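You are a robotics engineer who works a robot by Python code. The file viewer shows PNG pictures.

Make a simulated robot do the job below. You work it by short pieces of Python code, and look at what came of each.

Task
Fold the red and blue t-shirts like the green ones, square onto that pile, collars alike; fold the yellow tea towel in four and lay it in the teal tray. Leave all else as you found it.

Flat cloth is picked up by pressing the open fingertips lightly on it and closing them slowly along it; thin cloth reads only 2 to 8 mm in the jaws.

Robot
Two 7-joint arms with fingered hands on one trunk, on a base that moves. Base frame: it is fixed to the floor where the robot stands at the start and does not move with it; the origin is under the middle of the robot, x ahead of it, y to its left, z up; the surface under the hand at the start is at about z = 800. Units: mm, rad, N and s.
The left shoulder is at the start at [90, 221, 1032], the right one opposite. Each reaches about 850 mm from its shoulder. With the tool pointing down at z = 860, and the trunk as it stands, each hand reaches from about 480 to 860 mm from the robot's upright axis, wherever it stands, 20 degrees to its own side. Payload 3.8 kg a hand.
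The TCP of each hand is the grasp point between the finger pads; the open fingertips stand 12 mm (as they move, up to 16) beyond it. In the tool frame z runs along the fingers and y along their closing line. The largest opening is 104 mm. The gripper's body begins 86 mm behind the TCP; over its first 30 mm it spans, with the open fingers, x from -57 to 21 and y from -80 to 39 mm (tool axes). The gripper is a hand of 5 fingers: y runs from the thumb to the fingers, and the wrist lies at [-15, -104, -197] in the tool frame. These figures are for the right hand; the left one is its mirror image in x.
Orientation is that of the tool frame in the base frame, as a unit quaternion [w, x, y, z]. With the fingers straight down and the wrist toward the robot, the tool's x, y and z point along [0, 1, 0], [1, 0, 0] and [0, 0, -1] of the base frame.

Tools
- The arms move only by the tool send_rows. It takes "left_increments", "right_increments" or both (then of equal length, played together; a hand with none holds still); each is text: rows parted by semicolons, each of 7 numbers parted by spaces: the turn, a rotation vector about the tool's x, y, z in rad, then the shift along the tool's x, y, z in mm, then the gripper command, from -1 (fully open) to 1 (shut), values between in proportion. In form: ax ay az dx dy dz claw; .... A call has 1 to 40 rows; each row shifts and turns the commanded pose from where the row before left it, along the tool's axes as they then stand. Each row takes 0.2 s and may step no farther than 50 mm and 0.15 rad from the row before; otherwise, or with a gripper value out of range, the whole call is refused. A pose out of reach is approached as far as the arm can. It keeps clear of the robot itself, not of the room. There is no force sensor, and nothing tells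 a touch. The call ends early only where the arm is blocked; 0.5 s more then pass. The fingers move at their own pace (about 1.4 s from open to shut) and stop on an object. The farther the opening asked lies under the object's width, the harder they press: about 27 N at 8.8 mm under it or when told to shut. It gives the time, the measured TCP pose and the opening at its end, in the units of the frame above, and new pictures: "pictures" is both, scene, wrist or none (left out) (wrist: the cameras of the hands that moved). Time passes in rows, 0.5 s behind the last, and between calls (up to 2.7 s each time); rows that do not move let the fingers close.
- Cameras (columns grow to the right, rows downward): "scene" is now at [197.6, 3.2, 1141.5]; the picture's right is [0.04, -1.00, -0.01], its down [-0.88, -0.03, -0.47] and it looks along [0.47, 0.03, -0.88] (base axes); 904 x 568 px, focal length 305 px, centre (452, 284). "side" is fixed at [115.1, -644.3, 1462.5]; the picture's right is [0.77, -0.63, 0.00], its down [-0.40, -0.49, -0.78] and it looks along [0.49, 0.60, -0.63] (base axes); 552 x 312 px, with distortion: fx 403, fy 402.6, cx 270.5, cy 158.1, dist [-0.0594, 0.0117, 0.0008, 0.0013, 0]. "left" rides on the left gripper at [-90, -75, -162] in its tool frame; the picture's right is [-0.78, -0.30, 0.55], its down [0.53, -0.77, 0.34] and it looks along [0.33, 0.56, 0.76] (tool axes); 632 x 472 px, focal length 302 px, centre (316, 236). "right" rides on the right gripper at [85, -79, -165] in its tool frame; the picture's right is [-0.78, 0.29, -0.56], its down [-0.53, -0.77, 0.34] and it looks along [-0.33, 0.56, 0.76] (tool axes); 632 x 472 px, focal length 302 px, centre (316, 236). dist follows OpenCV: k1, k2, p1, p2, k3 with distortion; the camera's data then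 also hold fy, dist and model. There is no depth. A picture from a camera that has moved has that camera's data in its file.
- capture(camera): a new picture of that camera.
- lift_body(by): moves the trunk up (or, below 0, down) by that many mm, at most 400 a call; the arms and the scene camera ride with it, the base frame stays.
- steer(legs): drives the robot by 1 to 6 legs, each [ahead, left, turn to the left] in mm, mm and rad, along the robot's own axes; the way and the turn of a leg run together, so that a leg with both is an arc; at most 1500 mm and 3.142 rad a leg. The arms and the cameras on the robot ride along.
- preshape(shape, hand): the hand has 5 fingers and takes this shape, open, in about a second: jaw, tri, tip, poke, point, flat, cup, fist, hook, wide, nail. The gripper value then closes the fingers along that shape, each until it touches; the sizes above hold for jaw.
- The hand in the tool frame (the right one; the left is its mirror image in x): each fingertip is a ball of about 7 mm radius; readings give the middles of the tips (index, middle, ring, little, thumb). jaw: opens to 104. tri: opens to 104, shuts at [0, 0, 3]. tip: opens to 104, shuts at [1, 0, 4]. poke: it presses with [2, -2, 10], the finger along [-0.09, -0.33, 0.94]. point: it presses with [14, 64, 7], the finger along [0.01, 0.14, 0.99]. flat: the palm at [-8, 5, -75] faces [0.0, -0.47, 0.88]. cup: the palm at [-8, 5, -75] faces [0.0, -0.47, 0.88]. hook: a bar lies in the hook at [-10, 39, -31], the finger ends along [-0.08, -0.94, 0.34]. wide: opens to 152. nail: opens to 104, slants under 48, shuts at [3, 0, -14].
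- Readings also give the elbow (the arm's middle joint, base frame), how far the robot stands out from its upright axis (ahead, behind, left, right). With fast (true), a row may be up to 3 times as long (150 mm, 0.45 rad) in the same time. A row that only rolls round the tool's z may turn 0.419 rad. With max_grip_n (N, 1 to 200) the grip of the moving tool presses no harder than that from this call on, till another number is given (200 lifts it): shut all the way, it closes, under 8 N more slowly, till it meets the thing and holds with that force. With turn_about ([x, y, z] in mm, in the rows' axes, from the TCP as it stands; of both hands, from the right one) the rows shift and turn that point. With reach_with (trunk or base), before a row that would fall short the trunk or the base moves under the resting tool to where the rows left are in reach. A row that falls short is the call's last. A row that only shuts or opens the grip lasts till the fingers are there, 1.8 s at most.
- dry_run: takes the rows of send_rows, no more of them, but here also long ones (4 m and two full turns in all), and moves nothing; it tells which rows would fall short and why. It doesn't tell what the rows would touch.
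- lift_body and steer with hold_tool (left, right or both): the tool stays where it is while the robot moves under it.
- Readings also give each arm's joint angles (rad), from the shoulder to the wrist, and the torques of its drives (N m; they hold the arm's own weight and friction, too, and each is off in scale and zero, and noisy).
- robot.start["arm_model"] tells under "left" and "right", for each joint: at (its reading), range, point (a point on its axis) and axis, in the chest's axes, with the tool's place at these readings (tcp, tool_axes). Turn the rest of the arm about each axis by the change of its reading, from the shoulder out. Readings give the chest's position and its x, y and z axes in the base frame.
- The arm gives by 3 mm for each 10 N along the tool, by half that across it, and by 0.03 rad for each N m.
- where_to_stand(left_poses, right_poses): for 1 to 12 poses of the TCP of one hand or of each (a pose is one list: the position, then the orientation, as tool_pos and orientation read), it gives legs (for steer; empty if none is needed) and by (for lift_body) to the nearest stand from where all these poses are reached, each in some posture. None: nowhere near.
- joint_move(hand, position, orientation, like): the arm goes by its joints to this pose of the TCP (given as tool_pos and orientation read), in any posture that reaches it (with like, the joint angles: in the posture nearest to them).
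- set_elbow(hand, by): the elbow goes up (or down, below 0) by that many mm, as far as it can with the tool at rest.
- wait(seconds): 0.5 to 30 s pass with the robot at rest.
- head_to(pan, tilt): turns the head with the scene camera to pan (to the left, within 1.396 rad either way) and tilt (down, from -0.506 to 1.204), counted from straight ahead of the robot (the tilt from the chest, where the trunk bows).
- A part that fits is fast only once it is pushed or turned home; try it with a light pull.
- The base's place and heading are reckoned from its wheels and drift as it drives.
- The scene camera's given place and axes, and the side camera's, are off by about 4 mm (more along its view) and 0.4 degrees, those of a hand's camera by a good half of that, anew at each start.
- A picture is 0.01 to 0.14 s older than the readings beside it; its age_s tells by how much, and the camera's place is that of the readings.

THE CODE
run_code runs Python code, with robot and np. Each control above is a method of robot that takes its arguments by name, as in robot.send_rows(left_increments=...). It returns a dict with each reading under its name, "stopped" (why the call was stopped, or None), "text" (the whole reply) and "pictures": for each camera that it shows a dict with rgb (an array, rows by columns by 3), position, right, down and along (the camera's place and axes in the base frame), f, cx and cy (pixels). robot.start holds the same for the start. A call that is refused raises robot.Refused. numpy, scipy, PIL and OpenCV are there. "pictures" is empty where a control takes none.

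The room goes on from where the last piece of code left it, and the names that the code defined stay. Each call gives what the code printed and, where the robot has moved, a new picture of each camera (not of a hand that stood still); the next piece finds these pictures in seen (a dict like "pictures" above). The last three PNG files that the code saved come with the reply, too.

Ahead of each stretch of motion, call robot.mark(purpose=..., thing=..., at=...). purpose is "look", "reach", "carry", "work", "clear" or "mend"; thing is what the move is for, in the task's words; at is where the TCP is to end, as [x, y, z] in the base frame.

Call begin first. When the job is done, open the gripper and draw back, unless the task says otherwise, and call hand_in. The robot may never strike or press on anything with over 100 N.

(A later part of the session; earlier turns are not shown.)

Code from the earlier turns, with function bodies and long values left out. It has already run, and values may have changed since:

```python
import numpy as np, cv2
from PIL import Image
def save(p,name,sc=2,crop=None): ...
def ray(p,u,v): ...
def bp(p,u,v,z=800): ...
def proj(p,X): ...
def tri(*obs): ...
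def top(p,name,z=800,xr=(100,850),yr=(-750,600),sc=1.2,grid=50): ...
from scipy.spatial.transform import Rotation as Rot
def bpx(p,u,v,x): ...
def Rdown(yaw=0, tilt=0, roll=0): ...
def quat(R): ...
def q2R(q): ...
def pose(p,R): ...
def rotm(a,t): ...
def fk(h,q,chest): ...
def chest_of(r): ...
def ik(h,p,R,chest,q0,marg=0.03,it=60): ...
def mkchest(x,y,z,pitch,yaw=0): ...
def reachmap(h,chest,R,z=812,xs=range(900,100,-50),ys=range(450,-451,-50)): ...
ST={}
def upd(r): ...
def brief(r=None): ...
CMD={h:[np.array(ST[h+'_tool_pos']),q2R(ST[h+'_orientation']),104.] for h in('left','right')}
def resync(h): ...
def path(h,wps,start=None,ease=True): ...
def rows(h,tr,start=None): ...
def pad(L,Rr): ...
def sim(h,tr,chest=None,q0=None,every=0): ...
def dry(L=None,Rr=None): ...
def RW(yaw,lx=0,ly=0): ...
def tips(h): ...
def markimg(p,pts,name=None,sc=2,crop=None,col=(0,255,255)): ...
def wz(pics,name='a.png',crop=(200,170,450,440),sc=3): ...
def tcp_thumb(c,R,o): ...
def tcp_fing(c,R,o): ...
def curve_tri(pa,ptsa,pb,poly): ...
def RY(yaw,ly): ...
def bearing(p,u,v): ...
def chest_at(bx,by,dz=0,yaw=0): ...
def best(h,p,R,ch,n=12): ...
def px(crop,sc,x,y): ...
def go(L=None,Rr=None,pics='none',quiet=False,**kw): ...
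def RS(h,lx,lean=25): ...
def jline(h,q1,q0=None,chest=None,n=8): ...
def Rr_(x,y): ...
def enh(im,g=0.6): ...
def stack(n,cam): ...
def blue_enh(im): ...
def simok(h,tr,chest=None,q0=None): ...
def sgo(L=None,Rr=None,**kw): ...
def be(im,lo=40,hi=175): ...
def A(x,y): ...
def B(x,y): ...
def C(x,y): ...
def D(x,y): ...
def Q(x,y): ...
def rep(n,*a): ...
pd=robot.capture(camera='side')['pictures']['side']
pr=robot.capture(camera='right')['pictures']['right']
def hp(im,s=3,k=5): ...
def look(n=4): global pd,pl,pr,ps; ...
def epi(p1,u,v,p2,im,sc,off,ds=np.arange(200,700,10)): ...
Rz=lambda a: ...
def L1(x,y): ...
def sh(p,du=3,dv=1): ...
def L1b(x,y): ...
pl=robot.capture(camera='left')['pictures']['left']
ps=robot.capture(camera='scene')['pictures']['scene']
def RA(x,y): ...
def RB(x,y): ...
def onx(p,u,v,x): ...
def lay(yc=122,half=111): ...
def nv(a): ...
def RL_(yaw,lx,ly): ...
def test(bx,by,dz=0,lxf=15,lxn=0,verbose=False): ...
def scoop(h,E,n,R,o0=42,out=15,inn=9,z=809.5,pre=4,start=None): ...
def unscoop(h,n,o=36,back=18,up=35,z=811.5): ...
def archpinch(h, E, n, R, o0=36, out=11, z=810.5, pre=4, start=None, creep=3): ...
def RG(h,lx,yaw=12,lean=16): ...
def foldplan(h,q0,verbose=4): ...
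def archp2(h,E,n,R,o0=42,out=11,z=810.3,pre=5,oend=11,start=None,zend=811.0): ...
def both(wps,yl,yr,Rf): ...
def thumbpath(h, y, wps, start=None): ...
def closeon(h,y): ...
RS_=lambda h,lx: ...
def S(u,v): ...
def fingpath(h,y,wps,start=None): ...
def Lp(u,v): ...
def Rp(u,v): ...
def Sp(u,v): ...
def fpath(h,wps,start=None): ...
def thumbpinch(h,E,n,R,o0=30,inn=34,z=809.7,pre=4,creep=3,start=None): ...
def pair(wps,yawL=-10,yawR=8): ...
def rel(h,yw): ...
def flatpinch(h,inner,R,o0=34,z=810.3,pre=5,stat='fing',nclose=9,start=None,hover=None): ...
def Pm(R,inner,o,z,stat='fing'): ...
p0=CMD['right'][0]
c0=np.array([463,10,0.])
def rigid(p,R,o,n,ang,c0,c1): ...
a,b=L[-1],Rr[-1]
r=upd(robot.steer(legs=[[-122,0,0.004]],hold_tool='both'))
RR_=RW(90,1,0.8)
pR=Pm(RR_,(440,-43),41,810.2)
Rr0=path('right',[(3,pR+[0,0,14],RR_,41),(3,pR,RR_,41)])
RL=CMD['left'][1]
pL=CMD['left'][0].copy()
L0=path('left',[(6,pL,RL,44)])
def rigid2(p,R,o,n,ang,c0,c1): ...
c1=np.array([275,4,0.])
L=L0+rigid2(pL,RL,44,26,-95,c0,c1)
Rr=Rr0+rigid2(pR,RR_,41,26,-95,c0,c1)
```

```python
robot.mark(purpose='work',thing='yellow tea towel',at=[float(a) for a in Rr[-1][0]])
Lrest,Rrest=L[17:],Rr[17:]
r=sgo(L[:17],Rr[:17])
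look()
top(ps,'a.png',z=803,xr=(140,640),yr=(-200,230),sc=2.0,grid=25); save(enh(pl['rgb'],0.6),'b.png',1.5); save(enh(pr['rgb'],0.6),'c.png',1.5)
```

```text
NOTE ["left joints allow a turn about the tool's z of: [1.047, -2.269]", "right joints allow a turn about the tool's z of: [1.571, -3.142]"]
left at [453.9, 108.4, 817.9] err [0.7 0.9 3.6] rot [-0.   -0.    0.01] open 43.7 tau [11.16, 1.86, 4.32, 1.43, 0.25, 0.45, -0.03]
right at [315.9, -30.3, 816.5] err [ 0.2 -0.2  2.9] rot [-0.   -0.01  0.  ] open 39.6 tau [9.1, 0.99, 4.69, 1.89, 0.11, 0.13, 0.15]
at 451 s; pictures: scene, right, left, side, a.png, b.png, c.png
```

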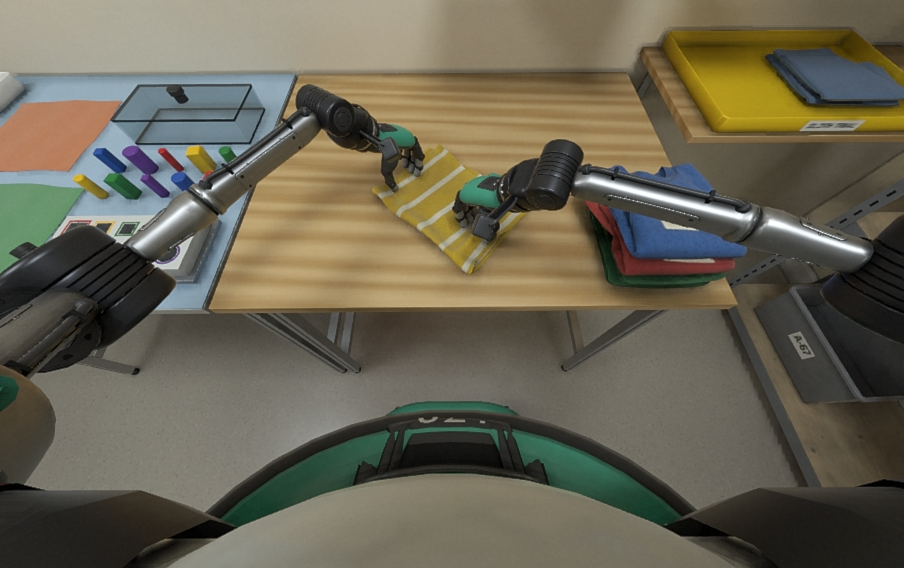

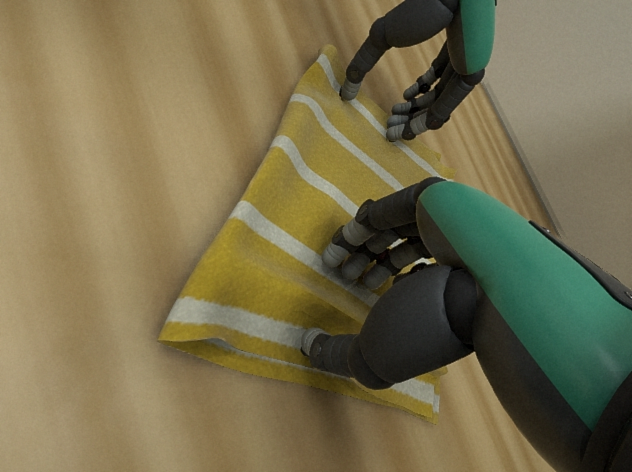

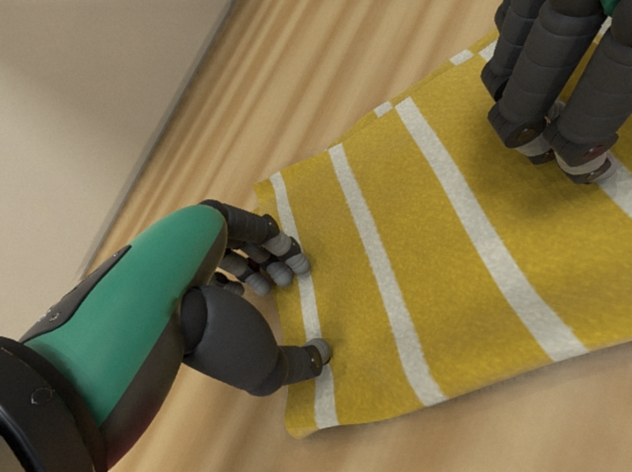

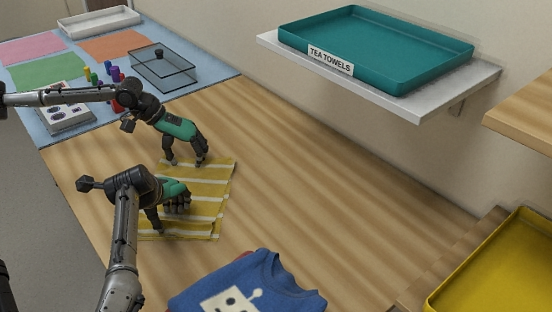

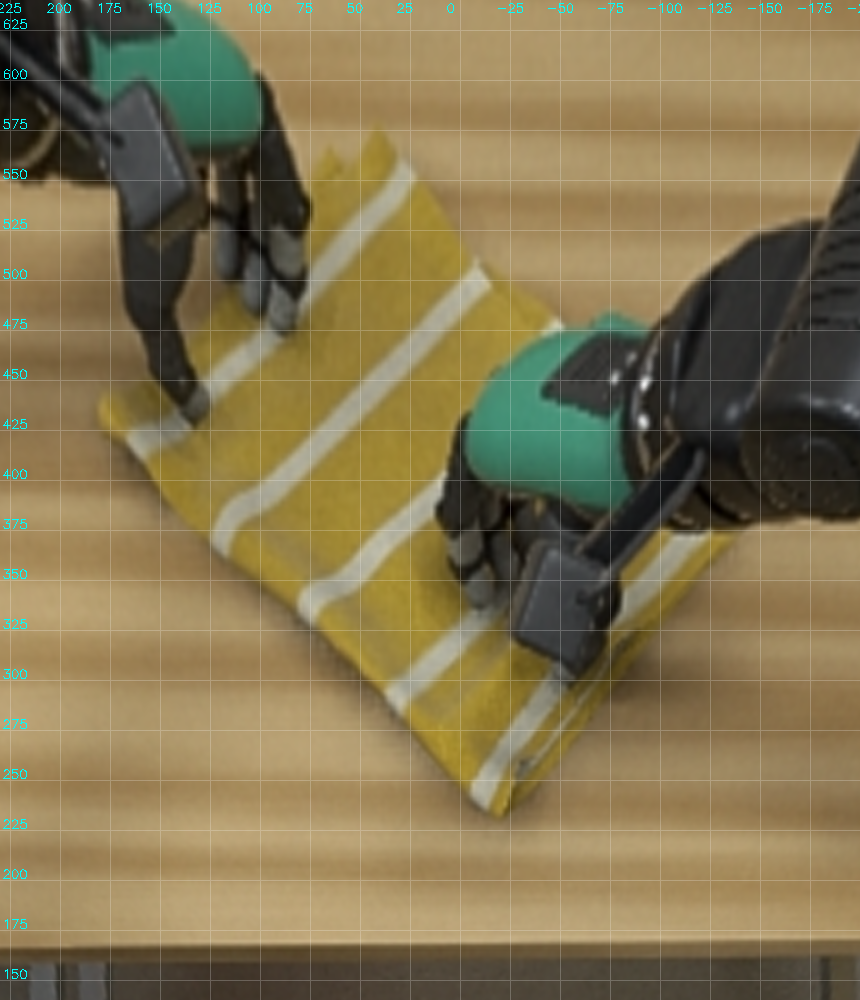

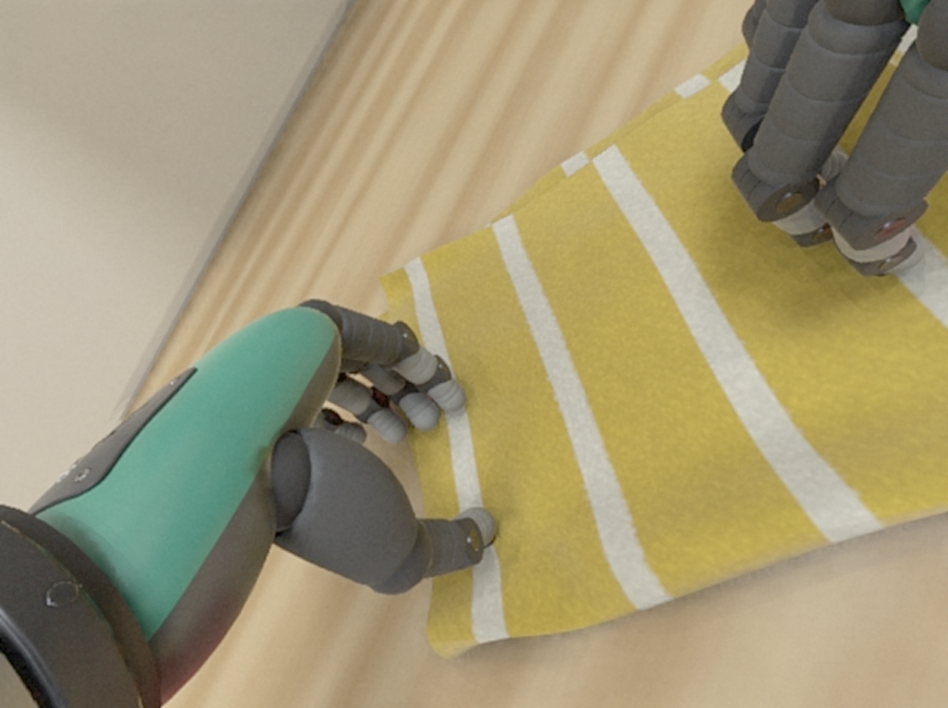

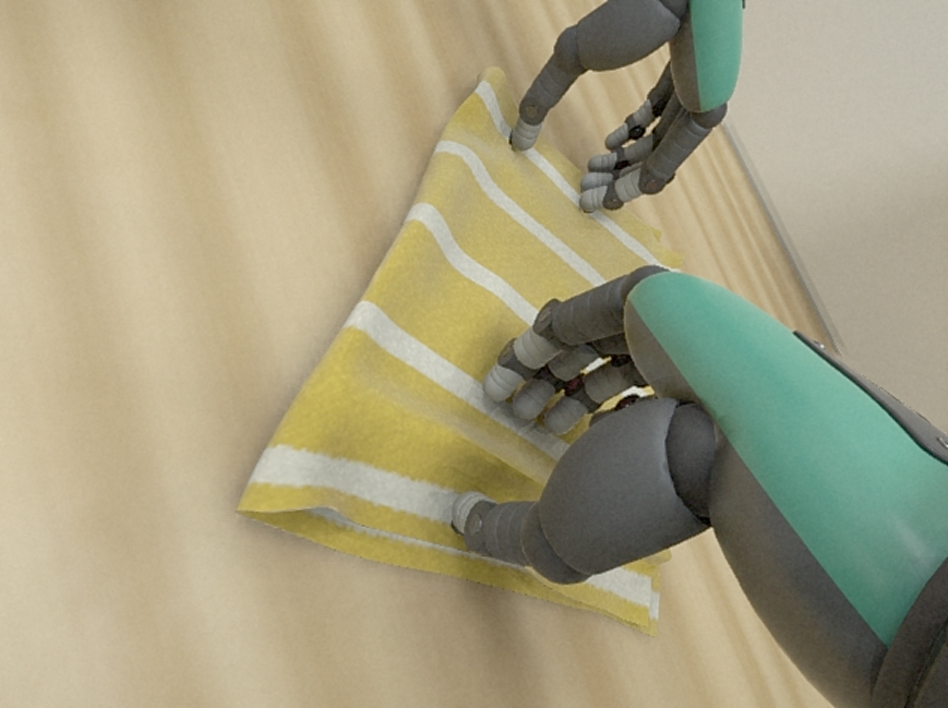

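```python
n=len(Lrest)
for k in range(n):
    u=((k+1)/n)**2
    Lrest[k]=[Lrest[k][0]+[-13*u,0,0.5],Lrest[k][1],Lrest[k][2]]; Rrest[k]=[Rrest[k][0]+[-13*u,0,0.5],Rrest[k][1],Rrest[k][2]]
r=sgo(Lrest,Rrest); print(ST['right_elbow'])
look()
top(ps,'a.png',z=803,xr=(80,480),yr=(-160,200),sc=2.4,grid=25)
a=top(sh(pl,3,1),None,z=803,xr=(100,450),yr=(-140,160),sc=2,grid=25); b=top(sh(pr,7,0),None,z=803,xr=(100,450),yr=(-140,160),sc=2,grid=25)
Image.fromarray(enh(np.hstack([a,b]),0.7)).save('b.png'); save(enh(pd['rgb'],0.6),'c.png',5,crop=(20,130,240,312))
```

```text
NOTE ["left joints allow a turn about the tool's z of: [0.873, -2.793]", "right joints allow a turn about the tool's z of: [0.175, -4.712]"]
left at [379.6, 24.7, 818.0] err [1.6 0.  3.2] rot [ 0.   -0.    0.01] open 43.7 tau [11.55, 1.07, 4.24, 2.0, 0.39, -0.05, 0.07]
right at [183.8, 34.5, 815.7] err [0.  0.5 1.6] rot [-0. -0. -0.] open 41.1 tau [7.15, -2.09, 3.98, 3.02, -0.15, -0.16, 0.11]
[81.0, -293.0, 960.1]
at 454 s; pictures: scene, right, left, side, a.png, b.png, c.png
```

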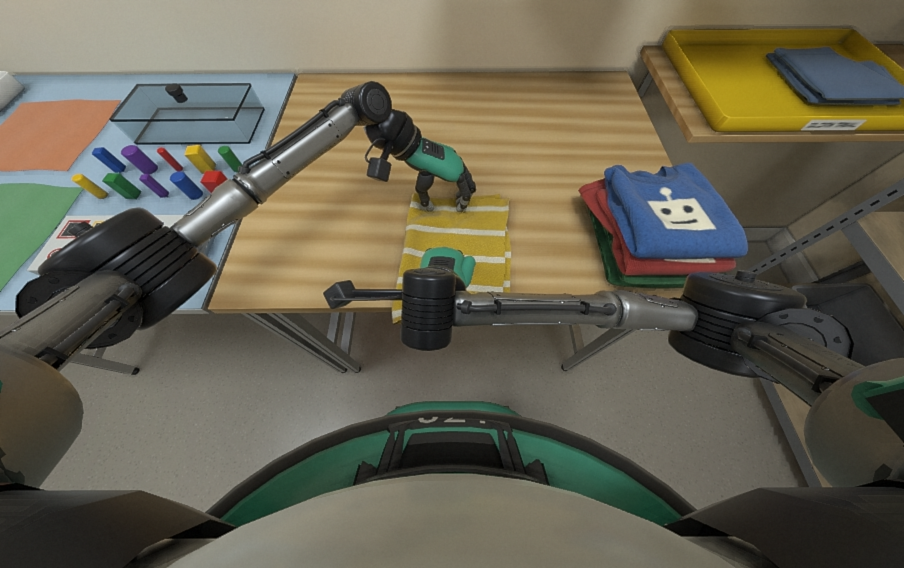

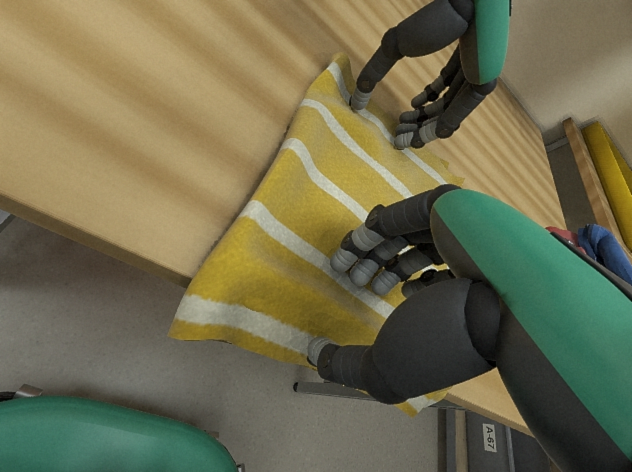

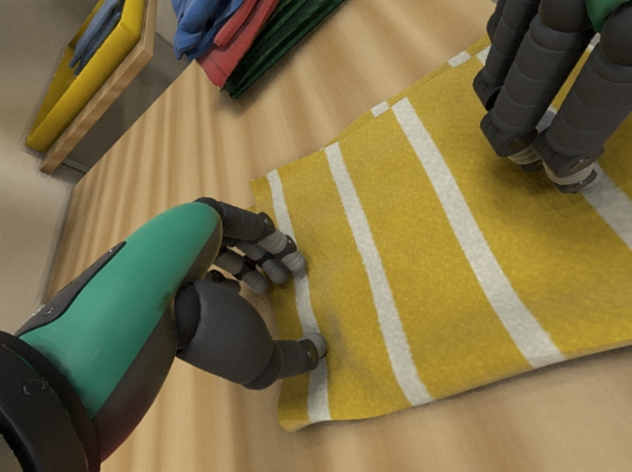

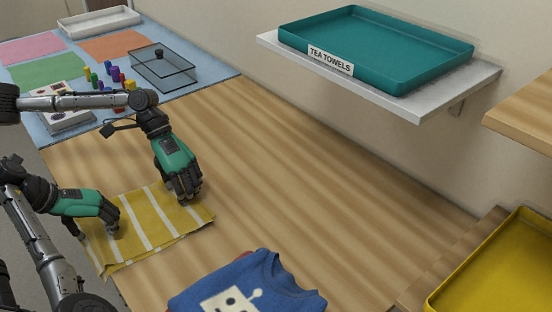

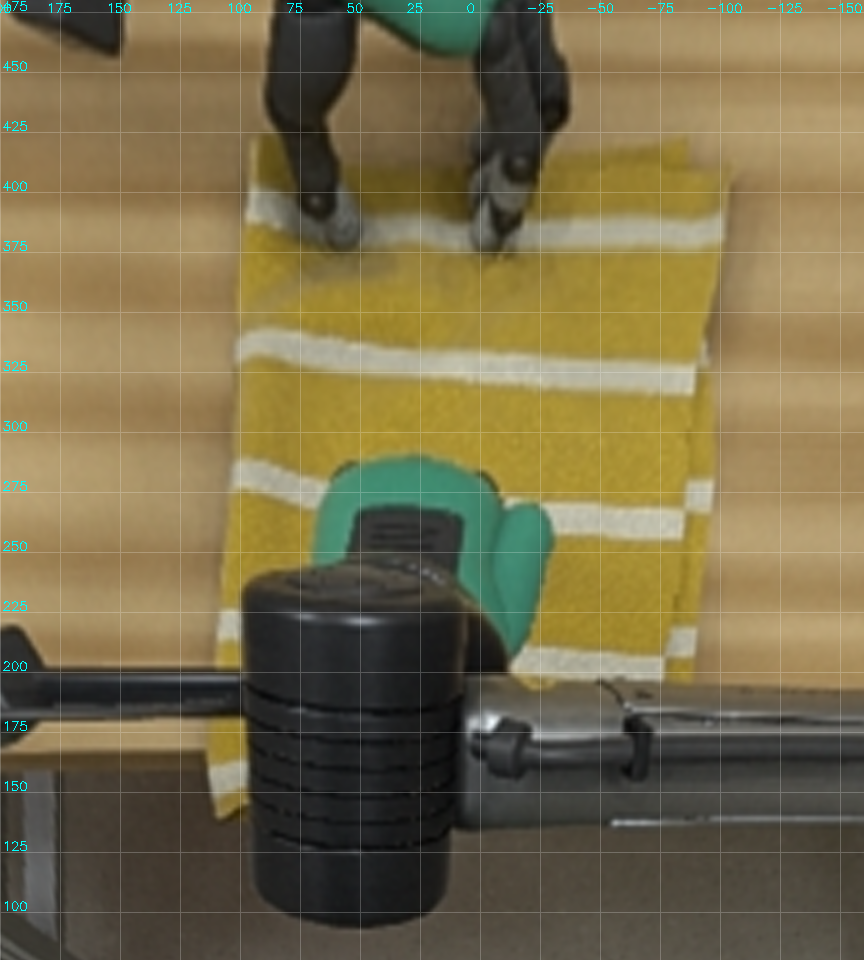

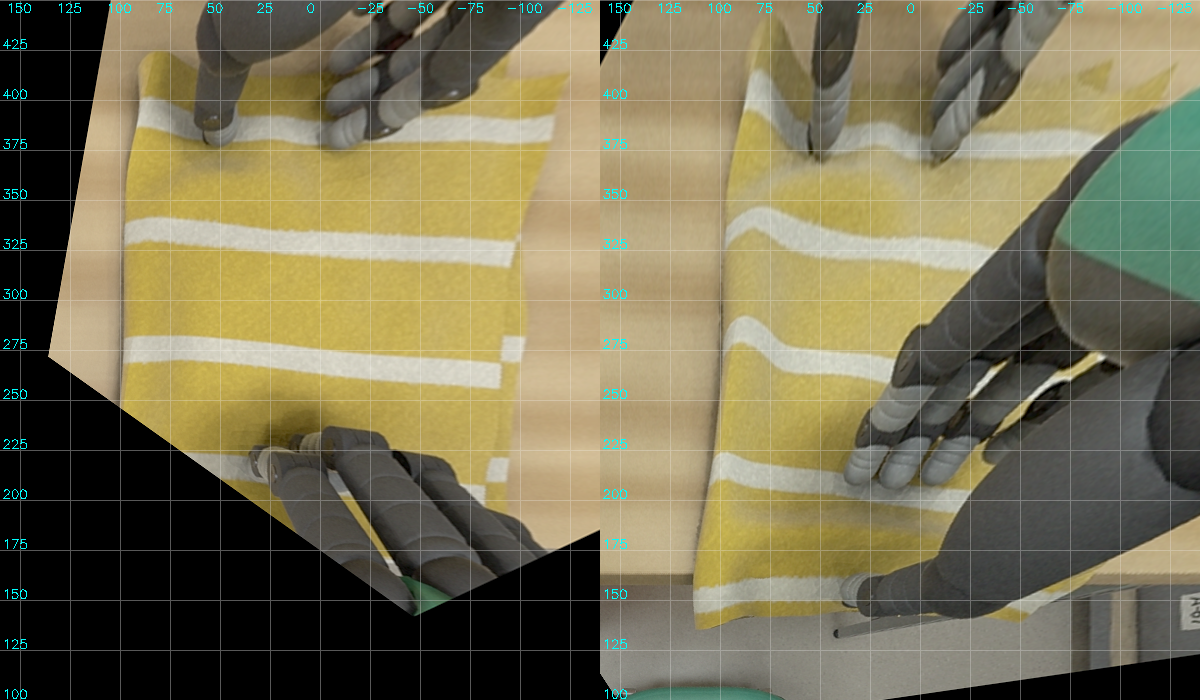

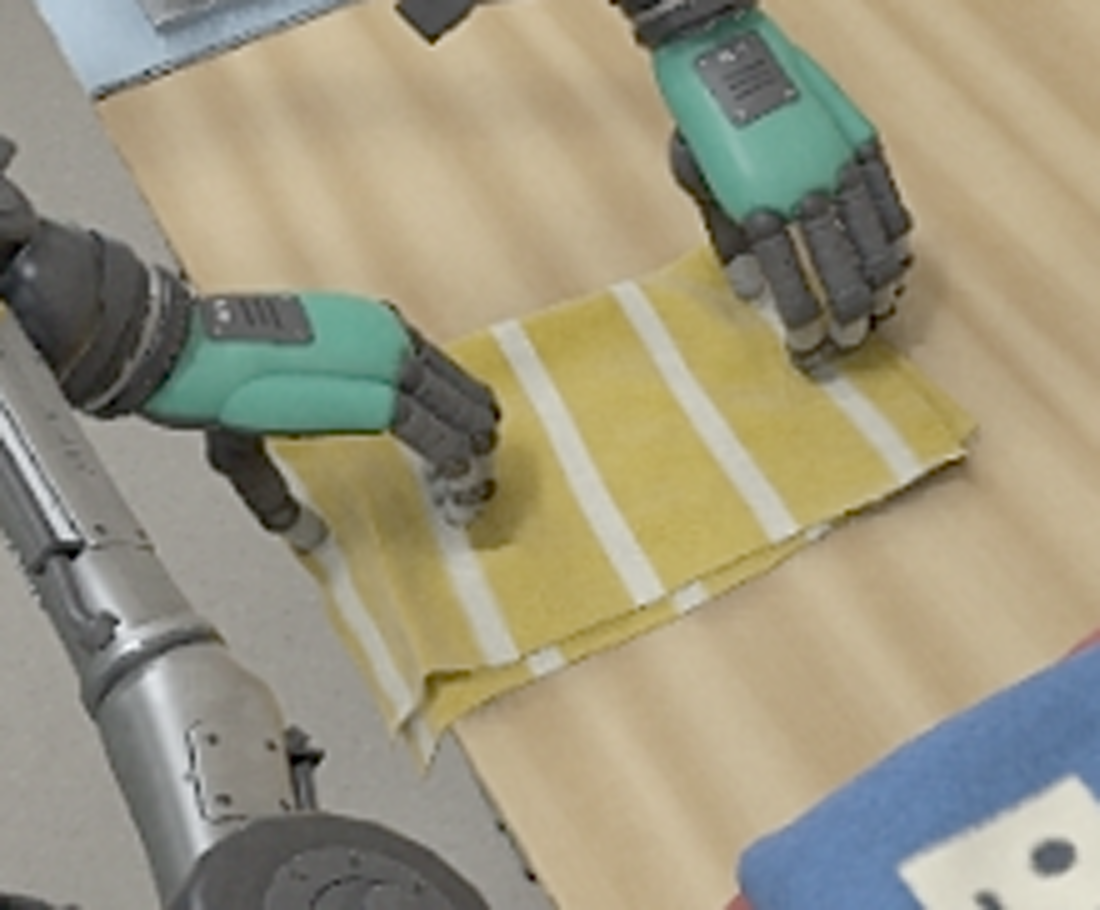

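```python
L=path('left',[(3,(378,28,845),RW(-85,3,0),44),(9,(255,135,880),RW(-10,25,-15),50)])
Rr=path('right',[(3,(184,30,845),RW(-4,3,0),41),(9,(235,-105,880),RW(8,25,15),50)])
qa=sim('left',L,every=4); qb=sim('right',Rr,every=4); dry(L,Rr)
ch2=chest_at(-325,12); d=np.array([-171,0,0])
for h,q,t,y in(('left',qa,L,97),('right',qb,Rr,-67)):
    s=1 if h=='left' else -1
    st=[t[-1][0]+d,t[-1][1],50]
    t2=path(h,[(8,(105,y,800),RS(h,76,20),60),(3,(155,y,800),RS(h,76,20),60),(3,(155,y,815),RS(h,76,20),0),(6,(160,y,930),RS(h,45,20),0),(6,(150,y,1085),RS(h,20,20),0),(3,(160,y,1040),RS(h,20,20),0),(6,(280,y,935),RS(h,10,20),0),(8,(160,y,825),RS(h,60,20),0)],start=st)
    sim(h,t2,ch2,q,every=4)
```

```text
0 [378.  25. 826.] [ 1.04  0.42 -1.    1.34  1.42 -1.19 -0.88] elb [ 119.  330. 1012.] wr [ 383.  134. 1022.]
4 [371.  37. 857.] [ 0.93  0.6  -0.95  1.66  1.25 -1.   -0.48] elb [  86.  379. 1005.] wr [ 329.  159. 1040.]
8 [319.  82. 875.] [ 0.51  0.89 -0.75  2.17  0.61 -0.76  0.4 ] elb [-15. 448. 992.] wr [ 199.  199. 1023.]
left sim bad [(11, np.float64(0.004))] min elbow z 989 q end [-0.14  0.96 -0.4   2.48 -0.07 -0.77  1.03]
0 [184.  33. 826.] [ 0.86  0.4  -1.45  2.2   0.11 -1.88  1.55] elb [  83. -295.  962.] wr [  73.   29. 1021.]
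4 [187.  19. 857.] [ 0.89  0.51 -1.47  2.35  0.03 -1.81  1.54] elb [  80. -327.  977.] wr [  56.   -4. 1036.]
8 [209. -38. 875.] [ 0.91  0.87 -1.53  2.48 -0.13 -1.44  1.57] elb [  43. -414. 1021.] wr [  61.  -85. 1018.]
right sim bad [(7, np.float64(0.013)), (8, np.float64(0.046)), (9, np.float64(0.068)), (10, np.float64(0.072)), (11, np.float64(0.056))] min elbow z 962 q end [ 1.08  1.28 -1.72  2.48 -0.38 -0.94  1.81]
left 12 max step [30.09  0.15]
right 12 max step [26.17  0.06]
right hand would fall short: row 9, 10, 11, 12 (row 9: joint 4 at its end (1 is at the shoulder); short by 11.0 mm and 0.035 rad; the last pose is in reach with the trunk moved by 50.0 mm; with reach_with the robot looks for a place from which the rows are in reach)
left fingertips at the last pose, as now bent (base frame): [[281.0, 123.0, 891.0], [286.0, 139.0, 888.0], [289.0, 157.0, 889.0], [290.0, 174.0, 898.0], [231.0, 139.0, 864.0]]
right fingertips at the last pose, as now bent (base frame): [[260.0, -94.0, 891.0], [263.0, -111.0, 887.0], [267.0, -128.0, 887.0], [266.0, -144.0, 897.0], [210.0, -107.0, 865.0]]
0 [ 84. 127. 863.] [-0.26  0.84 -0.4   2.43 -0.34 -0.62  1.08] elb [-330.  443.  969.] wr [-96. 212. 966.]
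4 [ 92. 103. 813.] [-0.53 -0.19 -0.03  2.01 -1.07  0.47  1.  ] elb [-428.  177.  921.] wr [-114.  189.  826.]
8 [120.  97. 800.] [-0.29 -0.36  0.16  1.61 -0.82  0.96  0.63] elb [-363.  135.  904.] wr [-80. 179. 742.]
12 [155.  97. 808.] [-0.2  -0.34  0.16  1.56 -0.84  0.91  0.65] elb [-338.  139.  896.] wr [-45. 179. 750.]
16 [158.  97. 862.] [-0.33 -0.13 -0.09  1.99 -1.11  0.3   1.15] elb [-378.  194.  894.] wr [-51. 179. 859.]
20 [159.  97. 957.] [ 0.18  0.78 -0.57  2.38 -0.29 -0.81  1.22] elb [-241.  427.  951.] wr [ -38.  179. 1025.]
24 [ 151.   97. 1077.] [ 0.73  0.72 -0.49  2.45  0.49 -1.44  1.04] elb [-127.  415.  996.] wr [ -18.  179. 1198.]
28 [ 160.   97. 1040.] [ 0.68  0.72 -0.52  2.39  0.49 -1.39  1.03] elb [-135.  415.  988.] wr [   0.  179. 1174.]
32 [251.  97. 969.] [ 0.76  0.6  -0.61  1.96  0.52 -1.21  0.89] elb [-110.  383.  982.] wr [ 108.  179. 1120.]
36 [274.  97. 905.] [ 0.61  0.59 -0.65  1.87  0.28 -0.88  0.91] elb [-140.  380.  956.] wr [ 109.  179. 1031.]
40 [218.  97. 849.] [ 0.02  0.37 -0.41  1.92 -0.63 -0.27  1.16] elb [-279.  327.  890.] wr [ 15. 179. 894.]
left sim bad [] min elbow z 881 q end [-0.3  -0.17 -0.05  1.86 -0.99  0.39  0.99]
0 [ 65. -97. 863.] [ 0.99  1.24 -1.76  2.47 -0.63 -1.01  1.91] elb [-191. -476. 1086.] wr [-117. -179.  966.]
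4 [ 82. -73. 813.] [ 0.77  0.94 -1.83  2.03 -1.35 -1.27  2.27] elb [-167. -428. 1009.] wr [-125. -158.  826.]
8 [122. -67. 800.] [ 0.74  0.71 -1.81  1.6  -1.61 -1.48  2.49] elb [-146. -378.  969.] wr [ -78. -149.  742.]
12 [155. -67. 808.] [ 0.79  0.69 -1.78  1.56 -1.57 -1.42  2.53] elb [-134. -373.  974.] wr [ -45. -149.  750.]
16 [158. -67. 862.] [ 0.88  0.91 -1.71  1.99 -1.23 -1.17  2.31] elb [-143. -421. 1019.] wr [ -51. -149.  859.]
20 [159. -67. 957.] [ 1.13  1.09 -1.55  2.38 -0.4  -1.02  1.89] elb [-143. -455. 1084.] wr [ -38. -149. 1025.]
24 [ 151.  -67. 1077.] [ 1.55  1.11 -1.31  2.44  0.63 -1.15  1.54] elb [-124. -457. 1153.] wr [ -18. -149. 1198.]
28 [ 160.  -67. 1040.] [ 1.5   1.09 -1.36  2.38  0.62 -1.11  1.53] elb [-120. -454. 1144.] wr [   0. -149. 1174.]
32 [251. -67. 969.] [ 1.44  0.9  -1.43  1.96  0.69 -0.92  1.38] elb [ -80. -419. 1123.] wr [ 108. -149. 1120.]
36 [274. -67. 905.] [ 1.25  0.86 -1.46  1.87  0.24 -0.76  1.58] elb [ -85. -410. 1081.] wr [ 109. -149. 1031.]
40 [218. -67. 849.] [ 0.77  0.87 -1.37  1.91 -0.91 -0.83  2.13] elb [-148. -413. 1004.] wr [  15. -149.  894.]
right sim bad [] min elbow z 969 q end [ 0.6   0.85 -1.44  1.86 -1.39 -1.04  2.34]
at 454 s; pictures: scene, side
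```

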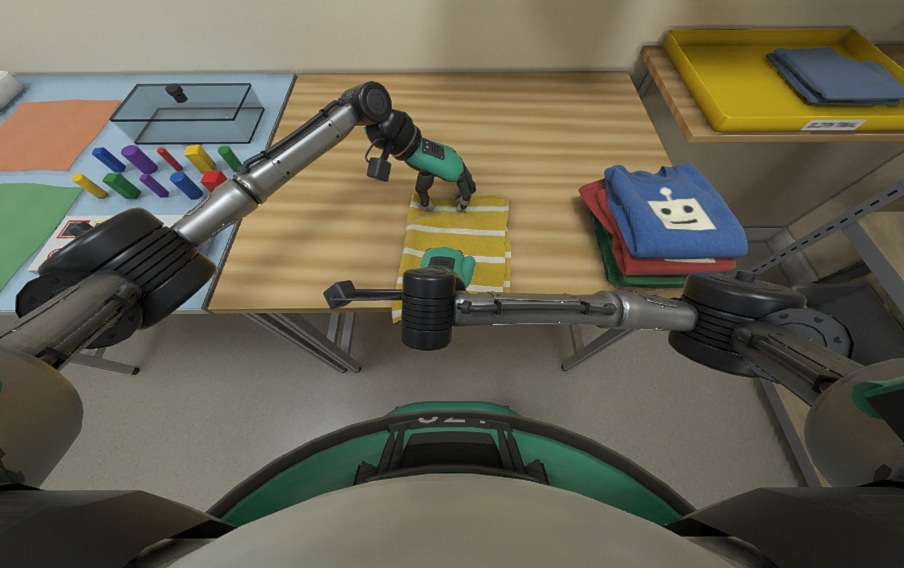

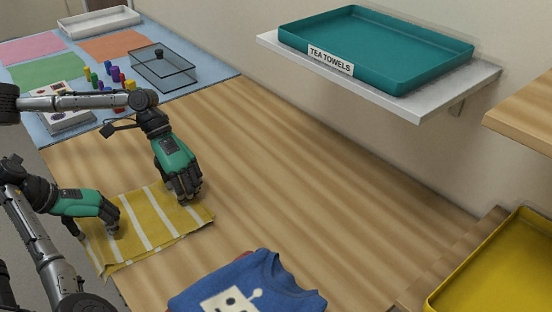

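```python
L=path('left',[(3,(378,28,845),RW(-85,3,0),44),(10,(310,125,880),RW(-14,6,-12),50)])
Rr=path('right',[(3,(184,30,845),RW(-4,1,0),41),(7,(186,-70,868),RW(6,-3,12),50)])
qa=sim('left',L,every=4); qb=sim('right',Rr,every=4); dry(L,Rr)
ch2=chest_at(-330,12)
for h,q,t,y in(('left',qa,L,97),('right',qb,Rr,-67)):
    st=[t[-1][0]+np.array([-176 if h=='left' else 0,0,0]),t[-1][1],50]
    if h=='right':
        for bx in np.linspace(-154,-330,10): q,e,pts=ik(h,st[0],st[1],chest_at(bx,12),q)
    t2=path(h,[(5,(118,y,850),RS(h,42,18),56),(5,(108,y,797),RS(h,76,20),60),(3,(155,y,797),RS(h,76,20),60),(3,(155,y,815),RS(h,76,20),0),(6,(160,y,930),RS(h,45,20),0),(6,(150,y,1085),RS(h,20,20),0),(3,(160,y,1040),RS(h,20,20),0),(6,(280,y,935),RS(h,10,20),0),(8,(160,y,825),RS(h,60,20),0)],start=st)
    sim(h,t2,ch2,q,every=4)
```

```text
0 [378.  25. 827.] [ 1.04  0.42 -1.    1.34  1.42 -1.19 -0.88] elb [ 119.  330. 1012.] wr [ 383.  134. 1022.]
4 [375.  35. 856.] [ 0.99  0.55 -0.97  1.58  1.28 -1.09 -0.5 ] elb [ 102.  364. 1012.] wr [ 347.  147. 1047.]
8 [351.  69. 873.] [ 0.83  0.75 -0.9   1.92  0.95 -0.99  0.19] elb [  53.  415. 1006.] wr [ 275.  177. 1054.]
12 [310. 125. 880.] [ 0.57  0.96 -0.75  2.24  0.57 -1.05  0.86] elb [ -11.  460. 1011.] wr [ 193.  205. 1053.]
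left sim bad [] min elbow z 1006 q end [ 0.57  0.96 -0.75  2.24  0.57 -1.05  0.86]
0 [184.  33. 826.] [ 0.85  0.39 -1.45  2.2   0.12 -1.88  1.54] elb [  83. -294.  962.] wr [  76.   29. 1022.]
4 [184.  17. 855.] [ 0.86  0.51 -1.36  2.33  0.21 -1.81  1.5 ] elb [  78. -328.  974.] wr [  79.   -7. 1051.]
8 [186. -48. 867.] [ 0.81  0.9  -1.2   2.48  0.41 -1.46  1.4 ] elb [  29. -420. 1017.] wr [  99. -101. 1059.]
right sim bad [(8, np.float64(0.031)), (9, np.float64(0.056))] min elbow z 962 q end [ 0.78  1.02 -1.14  2.48  0.49 -1.31  1.34]
left 13 max step [19.6   0.12]
right 13 max step [22.44  0.04]
right hand would fall short: row 10 (row 10: joint 4 at its end (1 is at the shoulder); short by 23.0 mm and 0.035 rad; the last pose is in reach with the trunk moved by 50.0 mm; with reach_with the robot looks for a place from which the rows are in reach)
left fingertips at the last pose, as now bent (base frame): [[337.0, 112.0, 881.0], [343.0, 128.0, 878.0], [347.0, 145.0, 879.0], [351.0, 161.0, 889.0], [283.0, 131.0, 872.0]]
right fingertips at the last pose, as now bent (base frame): [[213.0, -60.0, 865.0], [214.0, -77.0, 861.0], [216.0, -94.0, 860.0], [220.0, -110.0, 870.0], [157.0, -71.0, 866.0]]
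0 [130. 117. 876.] [ 0.45  0.96 -0.74  2.29  0.34 -0.97  0.98] elb [-204.  461. 1002.] wr [  -8.  199. 1032.]
4 [118.  97. 850.] [-0.08  0.71 -0.63  2.22 -0.84 -0.62  1.53] elb [-308.  411.  936.] wr [-82. 172. 916.]
8 [109.  97. 801.] [-0.06  0.6  -0.77  1.74 -2.17 -0.84  2.62] elb [-310.  381.  916.] wr [-97. 178. 768.]
12 [155.  97. 797.] [ 0.12  0.52 -0.82  1.5  -2.28 -0.95  2.76] elb [-266.  359.  904.] wr [-45. 178. 739.]
16 [155.  97. 826.] [ 0.04  0.57 -0.74  1.71 -2.15 -0.76  2.64] elb [-284.  374.  911.] wr [-49. 179. 787.]
20 [160.  97. 907.] [-0.04  0.61 -0.51  2.21 -0.8  -0.48  1.42] elb [-298.  389.  920.] wr [-46. 179. 943.]
24 [ 155.   97. 1024.] [ 0.49  0.81 -0.56  2.46  0.17 -1.13  1.1 ] elb [-184.  433.  979.] wr [ -30.  179. 1120.]
28 [ 151.   97. 1077.] [ 0.8   0.7  -0.51  2.39  0.57 -1.49  1.04] elb [-118.  411. 1005.] wr [  -8.  179. 1210.]
32 [ 196.   97. 1005.] [ 0.72  0.69 -0.58  2.2   0.5  -1.3   0.98] elb [-132.  406.  987.] wr [  44.  179. 1148.]
36 [280.  97. 935.] [ 0.82  0.54 -0.66  1.76  0.56 -1.14  0.83] elb [-100.  369.  985.] wr [ 146.  179. 1094.]
40 [255.  97. 876.] [ 0.38  0.57 -0.61  1.9  -0.11 -0.61  1.05] elb [-195.  376.  928.] wr [ 66. 179. 964.]
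44 [160.  97. 825.] [-0.28 -0.17 -0.04  1.85 -1.01  0.39  1.01] elb [-370.  181.  892.] wr [-48. 179. 825.]
left sim bad [] min elbow z 880 q end [-0.28 -0.17 -0.04  1.85 -1.01  0.39  1.01]
0 [167. -69. 867.] [ 0.87  0.87 -1.07  2.1   0.48 -1.09  1.16] elb [-133. -415. 1025.] wr [  46. -139. 1042.]
4 [118. -67. 850.] [ 0.34  0.94 -1.09  2.22 -0.87 -0.89  1.84] elb [-229. -430.  983.] wr [ -82. -142.  916.]
8 [108. -67. 802.] [ 0.26  0.75 -1.2   1.74 -1.83 -1.09  2.46] elb [-242. -389.  940.] wr [ -98. -148.  768.]
12 [155. -67. 797.] [ 0.37  0.64 -1.21  1.5  -1.94 -1.14  2.61] elb [-212. -361.  928.] wr [ -45. -149.  740.]
16 [155. -67. 826.] [ 0.34  0.73 -1.15  1.71 -1.8  -1.    2.49] elb [-221. -384.  941.] wr [ -49. -149.  787.]
20 [160. -67. 907.] [ 0.34  0.9  -0.94  2.2  -0.9  -0.78  1.82] elb [-224. -423.  977.] wr [ -46. -149.  943.]
24 [ 155.  -67. 1024.] [ 0.76  0.98 -0.83  2.46  0.16 -1.11  1.35] elb [-160. -439. 1035.] wr [ -30. -149. 1120.]
28 [ 151.  -67. 1077.] [ 1.02  0.88 -0.73  2.38  0.65 -1.38  1.23] elb [-114. -422. 1061.] wr [  -9. -149. 1211.]
32 [ 196.  -67. 1005.] [ 0.93  0.85 -0.83  2.2   0.56 -1.2   1.18] elb [-119. -413. 1039.] wr [  44. -149. 1148.]
36 [280. -67. 935.] [ 0.99  0.67 -0.9   1.76  0.64 -1.05  1.  ] elb [ -87. -371. 1025.] wr [ 146. -149. 1094.]
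40 [255. -67. 876.] [ 0.55  0.7  -0.85  1.9  -0.22 -0.65  1.36] elb [-167. -381.  962.] wr [  66. -149.  964.]
44 [160. -67. 825.] [-0.04  0.52 -0.61  1.85 -1.91 -0.5   2.41] elb [-303. -340.  906.] wr [ -48. -149.  825.]
right sim bad [] min elbow z 897 q end [-0.04  0.52 -0.61  1.85 -1.91 -0.5   2.41]
at 454 s; pictures: scene, side
```

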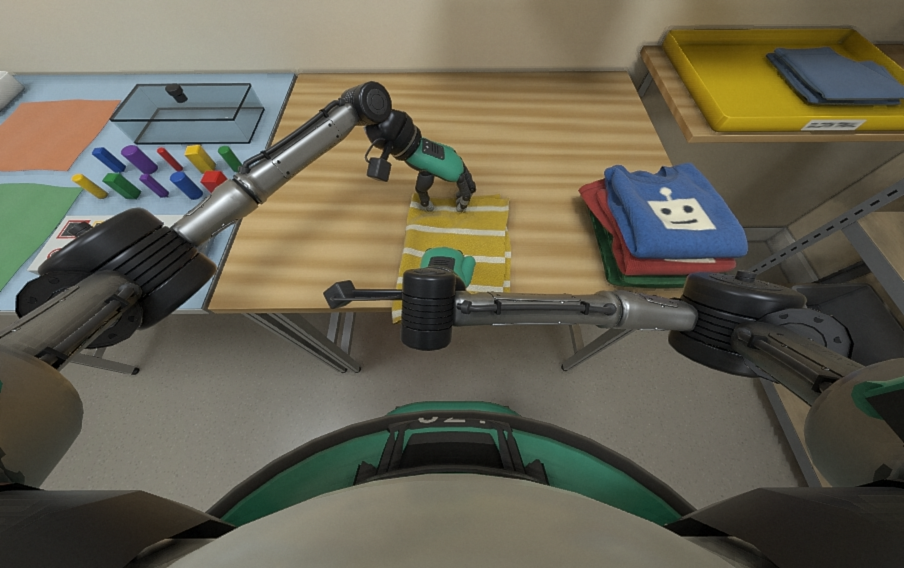

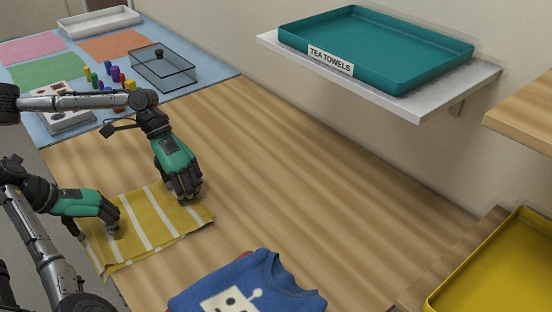

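```python
look()
save(ps,'a.png',1.5); save(pd,'b.png',2.5); top(ps,'c.png',z=803,xr=(80,520),yr=(-300,300),sc=2)
print(ST['left_joint angles'],ST['right_joint angles'],ST['robot x, y, heading'],ST['chest position'])
```

```text
[1.031, 0.407, -1.002, 1.297, 1.436, -1.189, -0.909] [0.846, 0.387, -1.464, 2.175, 0.103, -1.864, 1.555] [-154.2, 12.4, -0.003] [-148.6, 11.2, 1172.4]
at 454 s; pictures: a.png, b.png, c.png
```

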